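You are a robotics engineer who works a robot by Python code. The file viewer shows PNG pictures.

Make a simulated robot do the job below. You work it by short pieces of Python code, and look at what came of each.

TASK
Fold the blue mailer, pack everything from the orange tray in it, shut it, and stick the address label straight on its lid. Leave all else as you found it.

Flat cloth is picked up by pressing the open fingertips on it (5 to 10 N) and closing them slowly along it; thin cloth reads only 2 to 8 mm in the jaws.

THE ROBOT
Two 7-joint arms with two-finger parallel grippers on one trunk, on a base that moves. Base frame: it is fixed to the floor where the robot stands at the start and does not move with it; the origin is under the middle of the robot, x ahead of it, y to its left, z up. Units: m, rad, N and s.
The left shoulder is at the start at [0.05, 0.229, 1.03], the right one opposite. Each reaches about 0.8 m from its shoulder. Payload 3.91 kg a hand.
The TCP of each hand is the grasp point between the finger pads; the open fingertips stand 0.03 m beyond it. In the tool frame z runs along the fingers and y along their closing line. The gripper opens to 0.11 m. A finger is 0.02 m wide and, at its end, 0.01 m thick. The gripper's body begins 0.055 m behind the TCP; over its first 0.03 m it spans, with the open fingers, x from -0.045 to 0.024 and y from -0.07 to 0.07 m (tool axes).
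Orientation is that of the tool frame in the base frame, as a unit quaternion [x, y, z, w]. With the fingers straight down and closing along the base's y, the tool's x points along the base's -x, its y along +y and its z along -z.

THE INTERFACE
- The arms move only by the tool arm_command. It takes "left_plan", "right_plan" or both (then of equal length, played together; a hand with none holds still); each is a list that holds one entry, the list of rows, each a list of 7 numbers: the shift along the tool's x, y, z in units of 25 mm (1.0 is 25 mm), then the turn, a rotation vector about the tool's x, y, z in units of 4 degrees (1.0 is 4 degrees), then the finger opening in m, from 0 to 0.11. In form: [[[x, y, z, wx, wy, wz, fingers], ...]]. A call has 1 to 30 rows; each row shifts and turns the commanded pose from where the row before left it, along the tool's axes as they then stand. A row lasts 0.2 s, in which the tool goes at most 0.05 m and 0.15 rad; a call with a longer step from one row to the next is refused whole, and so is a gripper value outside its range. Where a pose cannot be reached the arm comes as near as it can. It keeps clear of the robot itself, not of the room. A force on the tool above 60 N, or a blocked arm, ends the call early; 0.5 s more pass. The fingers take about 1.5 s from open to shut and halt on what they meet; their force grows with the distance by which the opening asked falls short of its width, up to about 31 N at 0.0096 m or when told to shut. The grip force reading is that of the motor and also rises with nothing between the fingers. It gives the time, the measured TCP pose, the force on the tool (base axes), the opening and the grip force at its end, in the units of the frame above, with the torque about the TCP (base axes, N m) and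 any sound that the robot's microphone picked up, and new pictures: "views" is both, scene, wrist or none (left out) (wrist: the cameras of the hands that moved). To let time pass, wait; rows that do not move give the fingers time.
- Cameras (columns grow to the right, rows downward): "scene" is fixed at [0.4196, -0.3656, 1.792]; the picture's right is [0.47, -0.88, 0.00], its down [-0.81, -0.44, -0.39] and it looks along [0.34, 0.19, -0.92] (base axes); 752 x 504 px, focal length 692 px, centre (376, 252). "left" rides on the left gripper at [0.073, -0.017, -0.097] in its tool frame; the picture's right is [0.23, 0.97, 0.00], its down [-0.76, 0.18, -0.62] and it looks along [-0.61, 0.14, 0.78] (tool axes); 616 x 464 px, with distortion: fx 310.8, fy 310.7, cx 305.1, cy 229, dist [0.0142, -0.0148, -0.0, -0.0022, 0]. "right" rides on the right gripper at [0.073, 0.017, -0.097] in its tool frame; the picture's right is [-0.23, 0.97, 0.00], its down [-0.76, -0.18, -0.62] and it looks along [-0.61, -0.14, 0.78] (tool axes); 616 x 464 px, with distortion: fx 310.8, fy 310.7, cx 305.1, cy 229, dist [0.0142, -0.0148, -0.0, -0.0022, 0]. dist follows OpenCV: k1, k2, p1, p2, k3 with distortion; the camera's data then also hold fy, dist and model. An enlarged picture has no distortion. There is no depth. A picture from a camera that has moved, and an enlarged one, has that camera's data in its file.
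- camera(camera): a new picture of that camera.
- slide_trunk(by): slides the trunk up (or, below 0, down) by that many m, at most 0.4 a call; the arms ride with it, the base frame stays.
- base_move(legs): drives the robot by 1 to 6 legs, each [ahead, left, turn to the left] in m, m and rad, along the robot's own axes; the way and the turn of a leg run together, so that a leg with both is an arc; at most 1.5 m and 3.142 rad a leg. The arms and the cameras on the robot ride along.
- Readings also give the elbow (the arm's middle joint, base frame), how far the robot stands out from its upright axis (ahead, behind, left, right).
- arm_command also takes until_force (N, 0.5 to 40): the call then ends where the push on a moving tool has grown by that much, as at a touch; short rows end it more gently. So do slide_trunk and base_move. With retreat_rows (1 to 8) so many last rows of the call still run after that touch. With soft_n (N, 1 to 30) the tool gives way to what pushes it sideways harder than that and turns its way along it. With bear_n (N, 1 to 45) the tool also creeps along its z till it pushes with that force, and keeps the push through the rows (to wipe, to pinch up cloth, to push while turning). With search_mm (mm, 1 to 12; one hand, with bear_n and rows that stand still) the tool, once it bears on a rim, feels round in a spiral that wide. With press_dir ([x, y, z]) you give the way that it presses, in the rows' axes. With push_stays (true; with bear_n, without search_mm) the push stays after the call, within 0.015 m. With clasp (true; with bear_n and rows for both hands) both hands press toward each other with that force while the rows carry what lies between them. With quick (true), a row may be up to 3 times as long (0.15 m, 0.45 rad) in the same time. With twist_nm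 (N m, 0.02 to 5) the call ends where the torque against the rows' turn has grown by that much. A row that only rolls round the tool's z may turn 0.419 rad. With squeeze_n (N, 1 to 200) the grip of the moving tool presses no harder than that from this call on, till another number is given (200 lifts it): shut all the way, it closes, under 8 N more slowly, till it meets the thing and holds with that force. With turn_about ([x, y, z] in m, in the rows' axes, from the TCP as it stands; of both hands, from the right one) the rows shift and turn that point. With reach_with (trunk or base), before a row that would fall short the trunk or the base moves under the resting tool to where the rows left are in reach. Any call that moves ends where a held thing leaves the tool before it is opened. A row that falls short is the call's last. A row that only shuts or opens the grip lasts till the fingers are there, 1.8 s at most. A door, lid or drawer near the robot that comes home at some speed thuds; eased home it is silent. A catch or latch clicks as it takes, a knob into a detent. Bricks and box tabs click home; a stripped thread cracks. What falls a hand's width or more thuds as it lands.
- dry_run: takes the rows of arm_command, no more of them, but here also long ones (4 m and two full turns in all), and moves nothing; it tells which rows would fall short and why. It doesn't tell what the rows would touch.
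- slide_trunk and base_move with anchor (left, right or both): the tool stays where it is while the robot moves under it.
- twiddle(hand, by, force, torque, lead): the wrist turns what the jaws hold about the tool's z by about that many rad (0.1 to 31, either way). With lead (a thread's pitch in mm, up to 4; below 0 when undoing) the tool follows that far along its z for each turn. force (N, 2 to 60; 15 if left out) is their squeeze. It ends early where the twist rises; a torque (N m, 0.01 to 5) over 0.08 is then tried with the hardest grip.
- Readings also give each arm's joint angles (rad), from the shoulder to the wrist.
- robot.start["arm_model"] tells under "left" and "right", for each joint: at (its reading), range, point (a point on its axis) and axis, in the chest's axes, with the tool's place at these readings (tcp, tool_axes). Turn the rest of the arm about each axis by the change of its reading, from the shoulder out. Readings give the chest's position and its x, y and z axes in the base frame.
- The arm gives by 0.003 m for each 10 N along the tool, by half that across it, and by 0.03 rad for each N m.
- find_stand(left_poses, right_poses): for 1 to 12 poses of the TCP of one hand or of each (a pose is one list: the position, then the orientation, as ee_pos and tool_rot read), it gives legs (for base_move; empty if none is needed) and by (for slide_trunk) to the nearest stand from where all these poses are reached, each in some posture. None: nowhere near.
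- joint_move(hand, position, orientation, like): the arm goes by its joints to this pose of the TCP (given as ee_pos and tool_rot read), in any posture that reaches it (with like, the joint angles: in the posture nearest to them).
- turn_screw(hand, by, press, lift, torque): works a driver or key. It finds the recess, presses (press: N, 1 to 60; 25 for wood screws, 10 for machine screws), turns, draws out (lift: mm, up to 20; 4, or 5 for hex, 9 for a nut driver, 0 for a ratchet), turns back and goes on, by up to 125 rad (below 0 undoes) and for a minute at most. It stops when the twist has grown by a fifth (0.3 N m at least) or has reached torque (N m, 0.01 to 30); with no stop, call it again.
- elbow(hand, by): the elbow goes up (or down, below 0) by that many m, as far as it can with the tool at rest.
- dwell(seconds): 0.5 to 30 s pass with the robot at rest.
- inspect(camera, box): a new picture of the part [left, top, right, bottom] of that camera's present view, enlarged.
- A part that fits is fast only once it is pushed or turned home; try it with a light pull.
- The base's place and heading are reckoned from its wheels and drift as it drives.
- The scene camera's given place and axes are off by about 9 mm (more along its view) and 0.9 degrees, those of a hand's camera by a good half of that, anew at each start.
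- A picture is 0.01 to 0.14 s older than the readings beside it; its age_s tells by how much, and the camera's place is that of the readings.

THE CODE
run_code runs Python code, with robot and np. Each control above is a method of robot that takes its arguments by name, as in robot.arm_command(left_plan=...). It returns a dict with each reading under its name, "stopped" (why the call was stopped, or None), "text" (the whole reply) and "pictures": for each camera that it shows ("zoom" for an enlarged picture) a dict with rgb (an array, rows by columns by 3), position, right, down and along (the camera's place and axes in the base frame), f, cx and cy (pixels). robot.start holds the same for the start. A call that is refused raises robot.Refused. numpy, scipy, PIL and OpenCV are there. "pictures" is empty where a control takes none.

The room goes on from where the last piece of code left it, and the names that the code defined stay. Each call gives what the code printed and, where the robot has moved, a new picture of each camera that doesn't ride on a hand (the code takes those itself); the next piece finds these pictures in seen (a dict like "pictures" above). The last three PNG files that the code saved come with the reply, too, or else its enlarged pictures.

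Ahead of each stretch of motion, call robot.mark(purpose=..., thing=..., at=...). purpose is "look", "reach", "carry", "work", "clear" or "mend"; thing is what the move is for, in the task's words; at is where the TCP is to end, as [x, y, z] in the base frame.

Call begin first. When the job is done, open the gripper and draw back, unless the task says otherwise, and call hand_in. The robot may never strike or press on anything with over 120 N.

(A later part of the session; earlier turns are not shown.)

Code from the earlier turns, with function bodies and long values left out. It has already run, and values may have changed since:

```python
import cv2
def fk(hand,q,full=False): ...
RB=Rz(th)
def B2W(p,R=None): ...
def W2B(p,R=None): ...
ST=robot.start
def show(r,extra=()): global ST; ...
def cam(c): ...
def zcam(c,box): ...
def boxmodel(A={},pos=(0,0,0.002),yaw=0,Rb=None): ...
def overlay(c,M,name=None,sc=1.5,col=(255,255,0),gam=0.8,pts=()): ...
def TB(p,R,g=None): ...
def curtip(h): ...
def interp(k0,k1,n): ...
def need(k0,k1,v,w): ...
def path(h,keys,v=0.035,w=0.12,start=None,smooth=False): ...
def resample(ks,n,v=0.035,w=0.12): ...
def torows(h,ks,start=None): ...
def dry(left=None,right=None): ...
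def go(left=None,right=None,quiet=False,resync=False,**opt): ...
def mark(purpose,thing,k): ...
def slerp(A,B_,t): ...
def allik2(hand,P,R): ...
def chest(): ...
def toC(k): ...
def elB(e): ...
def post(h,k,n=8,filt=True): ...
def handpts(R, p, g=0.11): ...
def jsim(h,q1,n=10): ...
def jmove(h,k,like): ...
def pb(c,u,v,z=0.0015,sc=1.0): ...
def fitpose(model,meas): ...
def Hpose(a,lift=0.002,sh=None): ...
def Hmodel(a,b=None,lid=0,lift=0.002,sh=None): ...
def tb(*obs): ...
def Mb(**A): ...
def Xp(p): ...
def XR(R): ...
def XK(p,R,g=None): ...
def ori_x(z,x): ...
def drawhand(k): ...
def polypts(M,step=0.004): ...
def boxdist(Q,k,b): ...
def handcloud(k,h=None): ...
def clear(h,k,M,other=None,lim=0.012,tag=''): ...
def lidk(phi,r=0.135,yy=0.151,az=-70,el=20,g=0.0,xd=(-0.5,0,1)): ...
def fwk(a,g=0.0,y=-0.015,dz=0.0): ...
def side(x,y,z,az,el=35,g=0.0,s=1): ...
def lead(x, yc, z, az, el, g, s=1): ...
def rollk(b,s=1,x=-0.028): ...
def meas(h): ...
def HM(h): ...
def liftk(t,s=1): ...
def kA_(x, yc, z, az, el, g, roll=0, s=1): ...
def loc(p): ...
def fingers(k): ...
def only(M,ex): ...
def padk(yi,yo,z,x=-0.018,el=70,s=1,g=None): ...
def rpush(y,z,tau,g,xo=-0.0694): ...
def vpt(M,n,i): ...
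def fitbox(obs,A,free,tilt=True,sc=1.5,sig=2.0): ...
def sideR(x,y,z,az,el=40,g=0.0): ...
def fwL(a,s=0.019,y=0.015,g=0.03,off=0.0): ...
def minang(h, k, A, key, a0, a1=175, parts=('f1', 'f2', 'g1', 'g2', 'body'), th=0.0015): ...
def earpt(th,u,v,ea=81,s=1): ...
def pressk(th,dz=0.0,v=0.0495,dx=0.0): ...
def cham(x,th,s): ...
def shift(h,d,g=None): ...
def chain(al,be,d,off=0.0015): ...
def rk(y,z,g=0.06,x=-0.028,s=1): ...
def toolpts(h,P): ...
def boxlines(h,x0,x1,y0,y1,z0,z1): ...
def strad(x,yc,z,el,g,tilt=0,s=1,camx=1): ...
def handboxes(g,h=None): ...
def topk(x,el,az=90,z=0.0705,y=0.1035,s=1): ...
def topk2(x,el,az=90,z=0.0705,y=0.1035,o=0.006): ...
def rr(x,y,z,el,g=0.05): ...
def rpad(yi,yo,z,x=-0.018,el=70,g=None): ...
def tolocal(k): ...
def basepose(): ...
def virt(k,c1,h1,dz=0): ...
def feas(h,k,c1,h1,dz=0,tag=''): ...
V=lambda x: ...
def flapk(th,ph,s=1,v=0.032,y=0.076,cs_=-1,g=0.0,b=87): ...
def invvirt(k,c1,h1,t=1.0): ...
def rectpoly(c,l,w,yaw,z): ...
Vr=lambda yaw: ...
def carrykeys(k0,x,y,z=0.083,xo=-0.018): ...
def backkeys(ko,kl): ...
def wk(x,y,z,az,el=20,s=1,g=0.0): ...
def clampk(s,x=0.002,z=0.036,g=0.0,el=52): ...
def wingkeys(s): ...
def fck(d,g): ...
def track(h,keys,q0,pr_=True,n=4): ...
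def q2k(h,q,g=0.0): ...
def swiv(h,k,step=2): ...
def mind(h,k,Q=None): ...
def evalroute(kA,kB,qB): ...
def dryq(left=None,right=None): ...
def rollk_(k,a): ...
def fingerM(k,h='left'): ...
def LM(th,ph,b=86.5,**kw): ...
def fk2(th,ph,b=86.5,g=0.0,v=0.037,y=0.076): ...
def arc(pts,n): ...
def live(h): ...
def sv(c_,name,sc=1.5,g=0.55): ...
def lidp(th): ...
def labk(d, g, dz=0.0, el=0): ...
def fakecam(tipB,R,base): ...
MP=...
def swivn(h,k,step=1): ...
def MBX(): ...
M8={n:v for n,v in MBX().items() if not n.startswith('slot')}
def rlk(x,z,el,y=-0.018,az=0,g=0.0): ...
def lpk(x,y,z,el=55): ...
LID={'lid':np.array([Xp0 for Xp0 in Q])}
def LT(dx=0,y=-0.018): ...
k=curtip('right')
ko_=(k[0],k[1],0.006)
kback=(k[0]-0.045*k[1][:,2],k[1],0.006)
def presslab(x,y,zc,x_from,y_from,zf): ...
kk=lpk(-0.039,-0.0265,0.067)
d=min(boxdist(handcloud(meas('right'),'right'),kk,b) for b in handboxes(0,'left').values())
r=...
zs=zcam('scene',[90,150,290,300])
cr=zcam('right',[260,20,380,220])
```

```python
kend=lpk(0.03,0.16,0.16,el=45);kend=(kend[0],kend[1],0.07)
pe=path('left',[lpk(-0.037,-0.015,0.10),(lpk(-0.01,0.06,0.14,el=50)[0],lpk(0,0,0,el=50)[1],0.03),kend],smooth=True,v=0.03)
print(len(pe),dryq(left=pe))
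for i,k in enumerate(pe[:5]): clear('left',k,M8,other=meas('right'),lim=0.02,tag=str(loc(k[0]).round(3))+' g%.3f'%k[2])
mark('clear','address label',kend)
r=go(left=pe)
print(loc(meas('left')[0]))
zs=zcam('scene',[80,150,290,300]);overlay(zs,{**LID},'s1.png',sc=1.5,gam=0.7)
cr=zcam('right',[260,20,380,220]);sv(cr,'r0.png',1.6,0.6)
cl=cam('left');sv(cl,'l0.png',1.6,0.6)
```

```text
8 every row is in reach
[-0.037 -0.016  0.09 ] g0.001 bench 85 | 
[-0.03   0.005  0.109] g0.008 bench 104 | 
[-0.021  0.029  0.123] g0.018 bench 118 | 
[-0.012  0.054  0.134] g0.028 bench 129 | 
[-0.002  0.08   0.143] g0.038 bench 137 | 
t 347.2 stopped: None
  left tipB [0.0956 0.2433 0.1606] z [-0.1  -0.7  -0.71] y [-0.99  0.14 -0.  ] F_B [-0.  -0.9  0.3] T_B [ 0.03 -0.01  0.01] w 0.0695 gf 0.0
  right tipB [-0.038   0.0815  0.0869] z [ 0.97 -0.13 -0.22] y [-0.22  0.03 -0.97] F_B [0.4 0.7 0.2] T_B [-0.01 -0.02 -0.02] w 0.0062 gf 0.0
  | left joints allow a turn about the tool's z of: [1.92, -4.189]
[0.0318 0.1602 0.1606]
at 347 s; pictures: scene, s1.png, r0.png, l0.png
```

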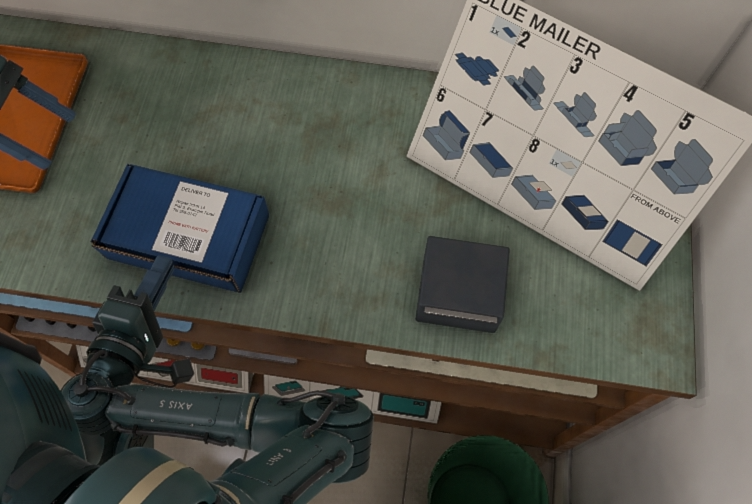

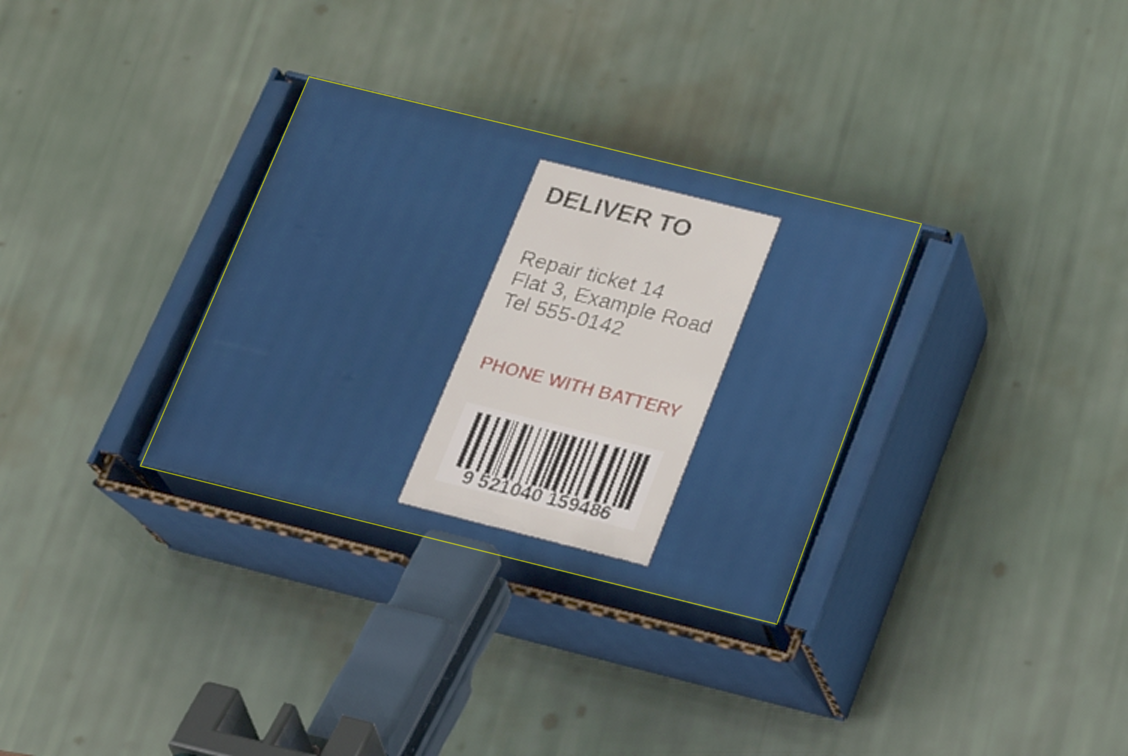

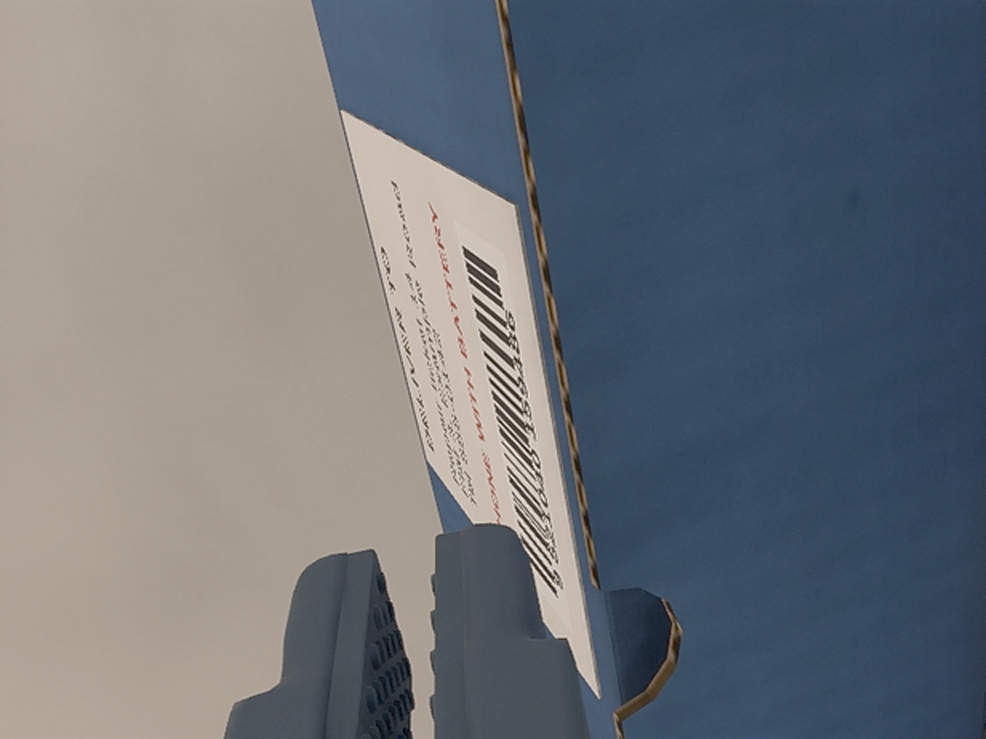

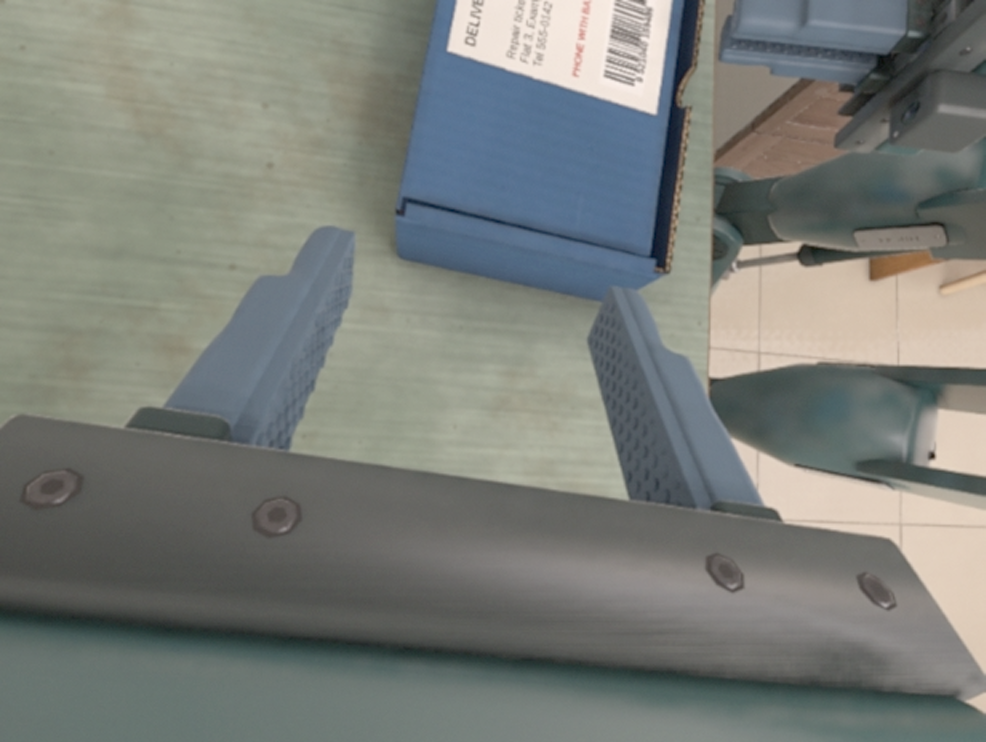

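```python
kre=rlk(-0.085,0.18,20,y=-0.19,g=0.07)
pe=path('right',[rlk(-0.09,0.125,15,y=-0.04,g=0.015),kre],smooth=True,v=0.03)
t_=dryq(right=pe);print(len(pe),t_)
for i,k in enumerate(pe[:4]): clear('right',k,M8,lim=0.02,tag=str(loc(k[0]).round(3))+' g%.3f'%k[2])
qs_=track('right',[curtip('right')]+pe,ST['right_joint angles'])
ebs=np.array([elB(fk('right',q,True)[2][3]) for q in qs_])
if t_.startswith('every') and ebs[:,2].min()>0.14:
    mark('clear','blue mailer',kre)
    r=go(right=pe);print(W2B(np.array(ST['right_elbow'])))
```

```text
7 right hand would fall short: row 6, 7 (row 6: joint 4 at its end (1 is at the shoulder); short by 0.025 m and 0.017 rad; the last pose is in reach with the trunk moved by 0.05 m; with reach_with the robot looks for a place from which the rows are in reach)
[-0.086 -0.033  0.111] g0.012 bench 94 | 
[-0.088 -0.056  0.127] g0.021 bench 109 | 
[-0.088 -0.082  0.139] g0.030 bench 116 | 
[-0.088 -0.109  0.15 ] g0.040 bench 122 | 
[-0.08  -0.018  0.088] [ 0.7   0.26 -1.87  2.04 -0.75 -1.71  0.03] m0.30 err0.000 elbow [-0.26 -0.19  0.15]
[-0.086 -0.033  0.111] [ 0.72  0.3  -1.85  2.16 -0.72 -1.75 -0.03] m0.26 err0.000 elbow [-0.26 -0.2   0.16]
[-0.088 -0.056  0.127] [ 0.75  0.38 -1.83  2.27 -0.68 -1.75 -0.05] m0.24 err0.000 elbow [-0.27 -0.23  0.17]
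[-0.088 -0.082  0.139] [ 0.79  0.48 -1.82  2.36 -0.64 -1.74 -0.06] m0.15 err0.000 elbow [-0.28 -0.25  0.19]
[-0.088 -0.109  0.15 ] [ 0.82  0.58 -1.8   2.44 -0.59 -1.7  -0.06] m0.08 err0.000 elbow [-0.29 -0.28  0.2 ]
[-0.087 -0.136  0.16 ] [ 0.86  0.7  -1.78  2.51 -0.54 -1.65 -0.05] m0.01 err0.000 elbow [-0.31 -0.3   0.22]
[-0.086 -0.163  0.17 ] [ 0.55  0.8  -1.42  2.51 -0.56 -1.43 -0.23] m0.00 err0.013 elbow [-0.38 -0.31  0.2 ]
[-0.085 -0.19   0.18 ] [-0.19  0.49 -0.58  2.51 -0.41 -1.01 -0.89] m0.00 err0.026 elbow [-0.5  -0.18  0.11]
at 347 s; pictures: scene
```

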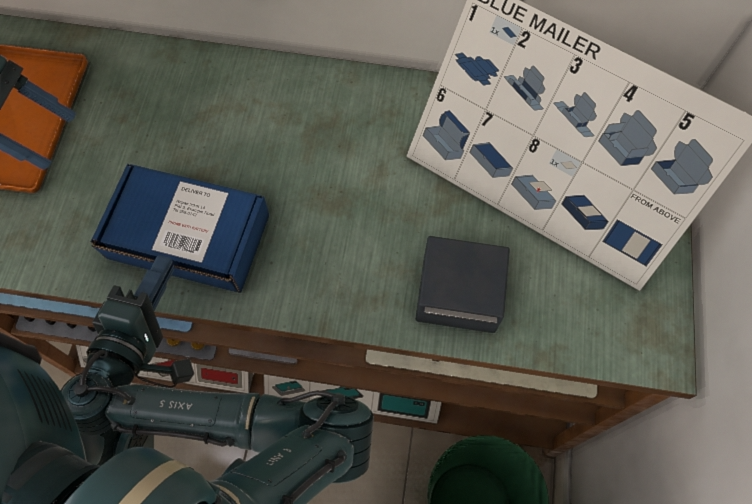

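```python
kre=rlk(-0.05,0.155,13,y=-0.21,g=0.07)
pe=path('right',[rlk(-0.082,0.125,13,y=-0.045,g=0.015),kre],smooth=True,v=0.03)
t_=dryq(right=pe);print(len(pe),t_)
for i,k in enumerate(pe): clear('right',k,{**M8,**{n:v for n,v in MP.items() if n!='label'}},lim=0.03,tag=str(loc(k[0]).round(3))+' g%.3f'%k[2])
qs_=track('right',[curtip('right')]+pe,ST['right_joint angles'])
ebs=np.array([elB(fk('right',q,True)[2][3]) for q in qs_])
if t_.startswith('every') and ebs[:,2].min()>0.14:
    mark('clear','blue mailer',kre)
    r=go(right=pe);print(W2B(np.array(ST['right_elbow'])))
```

```text
8 every row is in reach
[-0.081 -0.034  0.109] g0.011 bench 87 | 
[-0.079 -0.057  0.122] g0.019 bench 98 | 
[-0.074 -0.082  0.13 ] g0.027 bench 104 | 
[-0.07  -0.107  0.136] g0.036 bench 109 | 
[-0.065 -0.133  0.141] g0.044 bench 110 | 
[-0.06  -0.159  0.146] g0.053 bench 110 | 
[-0.055 -0.184  0.15 ] g0.061 bench 111 | 
[-0.05  -0.21   0.155] g0.070 bench 111 | 
[-0.08  -0.018  0.088] [ 0.7   0.26 -1.87  2.04 -0.75 -1.71  0.03] m0.30 err0.000 elbow [-0.26 -0.19  0.15]
[-0.081 -0.034  0.109] [ 0.73  0.31 -1.86  2.14 -0.74 -1.73 -0.01] m0.28 err0.000 elbow [-0.26 -0.21  0.16]
[-0.079 -0.057  0.122] [ 0.76  0.39 -1.85  2.22 -0.72 -1.72 -0.01] m0.29 err0.000 elbow [-0.27 -0.23  0.17]
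[-0.074 -0.082  0.13 ] [ 0.79  0.48 -1.84  2.28 -0.7  -1.68 -0.  ] m0.23 err0.000 elbow [-0.27 -0.25  0.19]
[-0.07  -0.107  0.136] [ 0.83  0.57 -1.84  2.33 -0.68 -1.63  0.02] m0.18 err0.000 elbow [-0.29 -0.28  0.2 ]
[-0.065 -0.133  0.141] [ 0.86  0.68 -1.83  2.37 -0.67 -1.57  0.05] m0.15 err0.000 elbow [-0.3  -0.3   0.22]
[-0.06  -0.159  0.146] [ 0.89  0.78 -1.83  2.39 -0.65 -1.5   0.08] m0.12 err0.000 elbow [-0.32 -0.32  0.24]
[-0.055 -0.184  0.15 ] [ 0.93  0.88 -1.83  2.41 -0.64 -1.41  0.12] m0.10 err0.000 elbow [-0.34 -0.34  0.26]
[-0.05  -0.21   0.155] [ 0.96  0.98 -1.82  2.42 -0.62 -1.32  0.16] m0.09 err0.000 elbow [-0.36 -0.35  0.28]
t 349.2 stopped: None
  left tipB [0.0954 0.2431 0.1602] z [-0.09 -0.7  -0.71] y [-0.99  0.13 -0.  ] F_B [-0.2  0.3  0. ] T_B [ 0.01  0.02 -0.01] w 0.0695 gf 0.0
  right tipB [-0.0335 -0.1127  0.1543] z [ 0.97 -0.13 -0.22] y [-0.22  0.03 -0.97] F_B [ 0.1 -0.   0. ] T_B [0.01 0.01 0.  ] w 0.0702 gf 0.1
  | right joints allow a turn about the tool's z of: [4.712, -3.665]
[-0.36   -0.3532  0.2819]
at 349 s; pictures: scene
```

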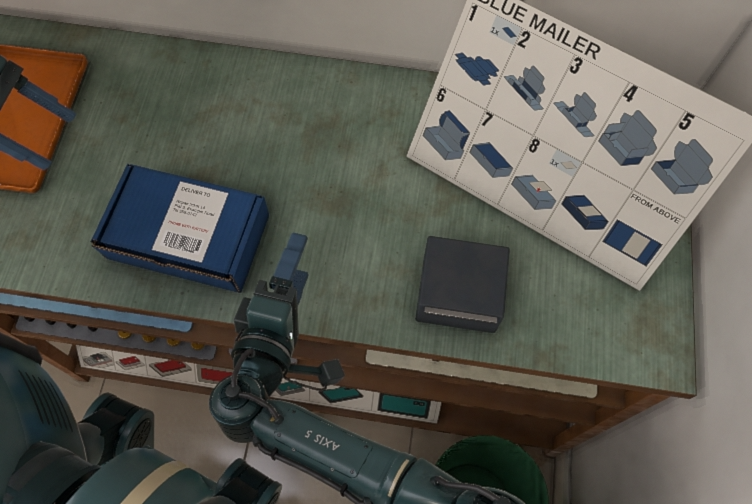

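```python
za=zcam('scene',[80,150,290,300])
r=robot.dwell(seconds=4);show(r)
zs=zcam('scene',[80,150,290,300]);overlay(zs,{**LID},'s1.png',sc=1.5,gam=0.7)
g=cv2.cvtColor(zs['rgb'],cv2.COLOR_RGB2GRAY);ga=cv2.cvtColor(za['rgb'],cv2.COLOR_RGB2GRAY)
def corners(im):
    m=((im[...,0].astype(int)>0.6*np.percentile(im[...,0],97))&(im[...,0].astype(int)>=im[...,1].astype(int)+3)).astype(np.uint8)
    m=cv2.morphologyEx(m,cv2.MORPH_OPEN,np.ones((3,3),np.uint8))
    c=max(cv2.findContours(m,cv2.RETR_EXTERNAL,cv2.CHAIN_APPROX_NONE)[0],key=cv2.contourArea)
    return cv2.approxPolyDP(cv2.convexHull(c),6,True)[:,0]
for im in (za,zs):
    cs=corners(im['rgb']);P=[]
    for u,v in cs:
        p=loc(pb(im,u,v,0.0628,1.0));p=loc(pb(im,u,v,0.0628+0.0368*p[0],1.0));P.append(p[:2])
    P=np.array(P);print(P.round(4).tolist())
    print(' edge angles',[round((np.degrees(np.arctan2(*(P[(i+1)%len(P)]-P[i])[::-1]))+45)%90-45,2) for i in range(len(P))])
zp=zcam('scene',[400,225,530,345]);overlay(zp,{k:v for k,v in MP.items() if k!='label'},'s2.png',sc=1.0,gam=0.7)
```

```text
t 353.2 stopped: None
  left tipB [0.0953 0.243  0.1603] z [-0.09 -0.7  -0.71] y [-0.99  0.13 -0.  ] F_B [ 0.  -0.5 -0.4] T_B [-0.   -0.03  0.03] w 0.0695 gf 0.1
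  right tipB [-0.0342 -0.1125  0.1541] z [ 0.97 -0.13 -0.22] y [-0.22  0.03 -0.97] F_B [-0.2  0.2 -0.1] T_B [-0.01 -0.01  0.01] w 0.0702 gf 0.0
[[0.0561, 0.0188], [0.0559, -0.0555], [-0.057, -0.0551], [-0.057, 0.0198]]
 edge angles [np.float64(-0.14), np.float64(-0.21), np.float64(-0.0), np.float64(-0.51)]
[[0.0561, 0.0188], [0.0559, -0.0555], [-0.057, -0.0551], [-0.057, 0.0198]]
 edge angles [np.float64(-0.14), np.float64(-0.21), np.float64(-0.0), np.float64(-0.51)]
at 353 s; pictures: scene, s1.png, s2.png
```

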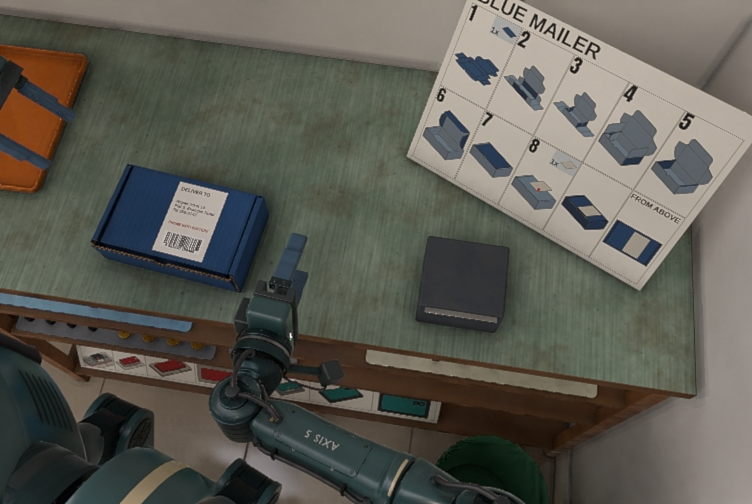

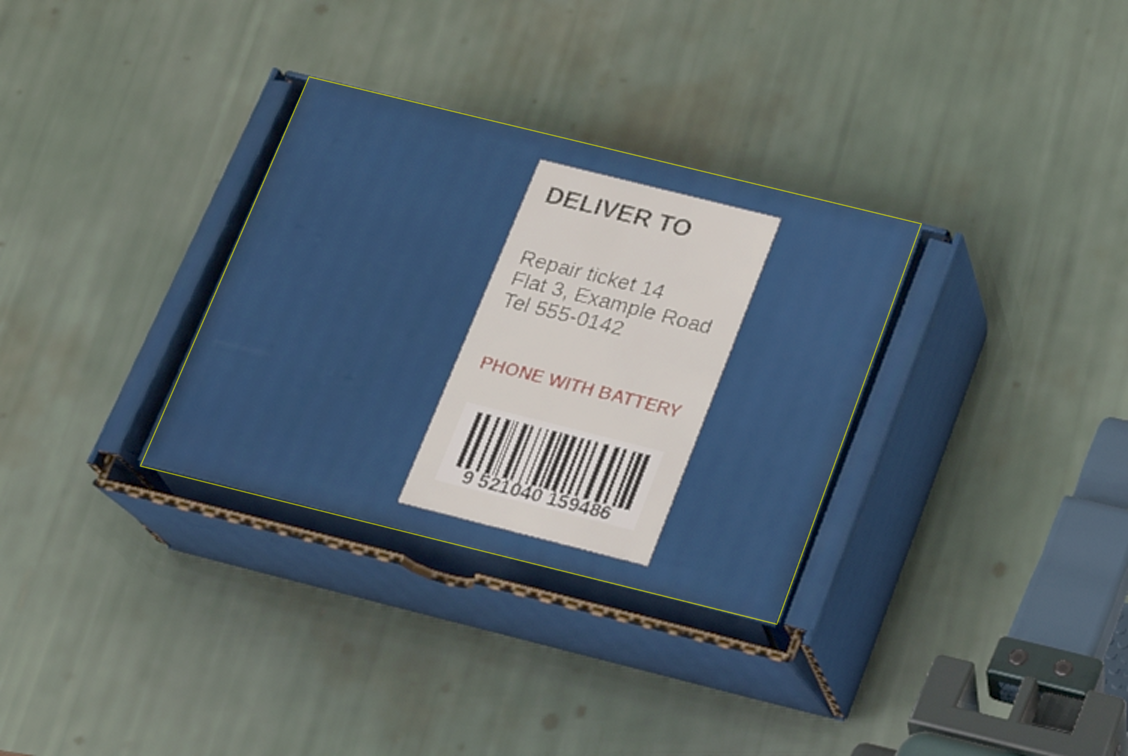

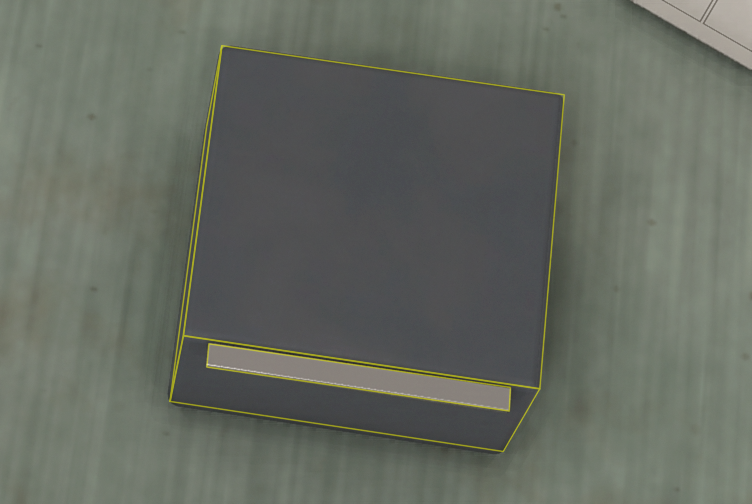

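Request:
hand_in()

```text
Handed in.
```

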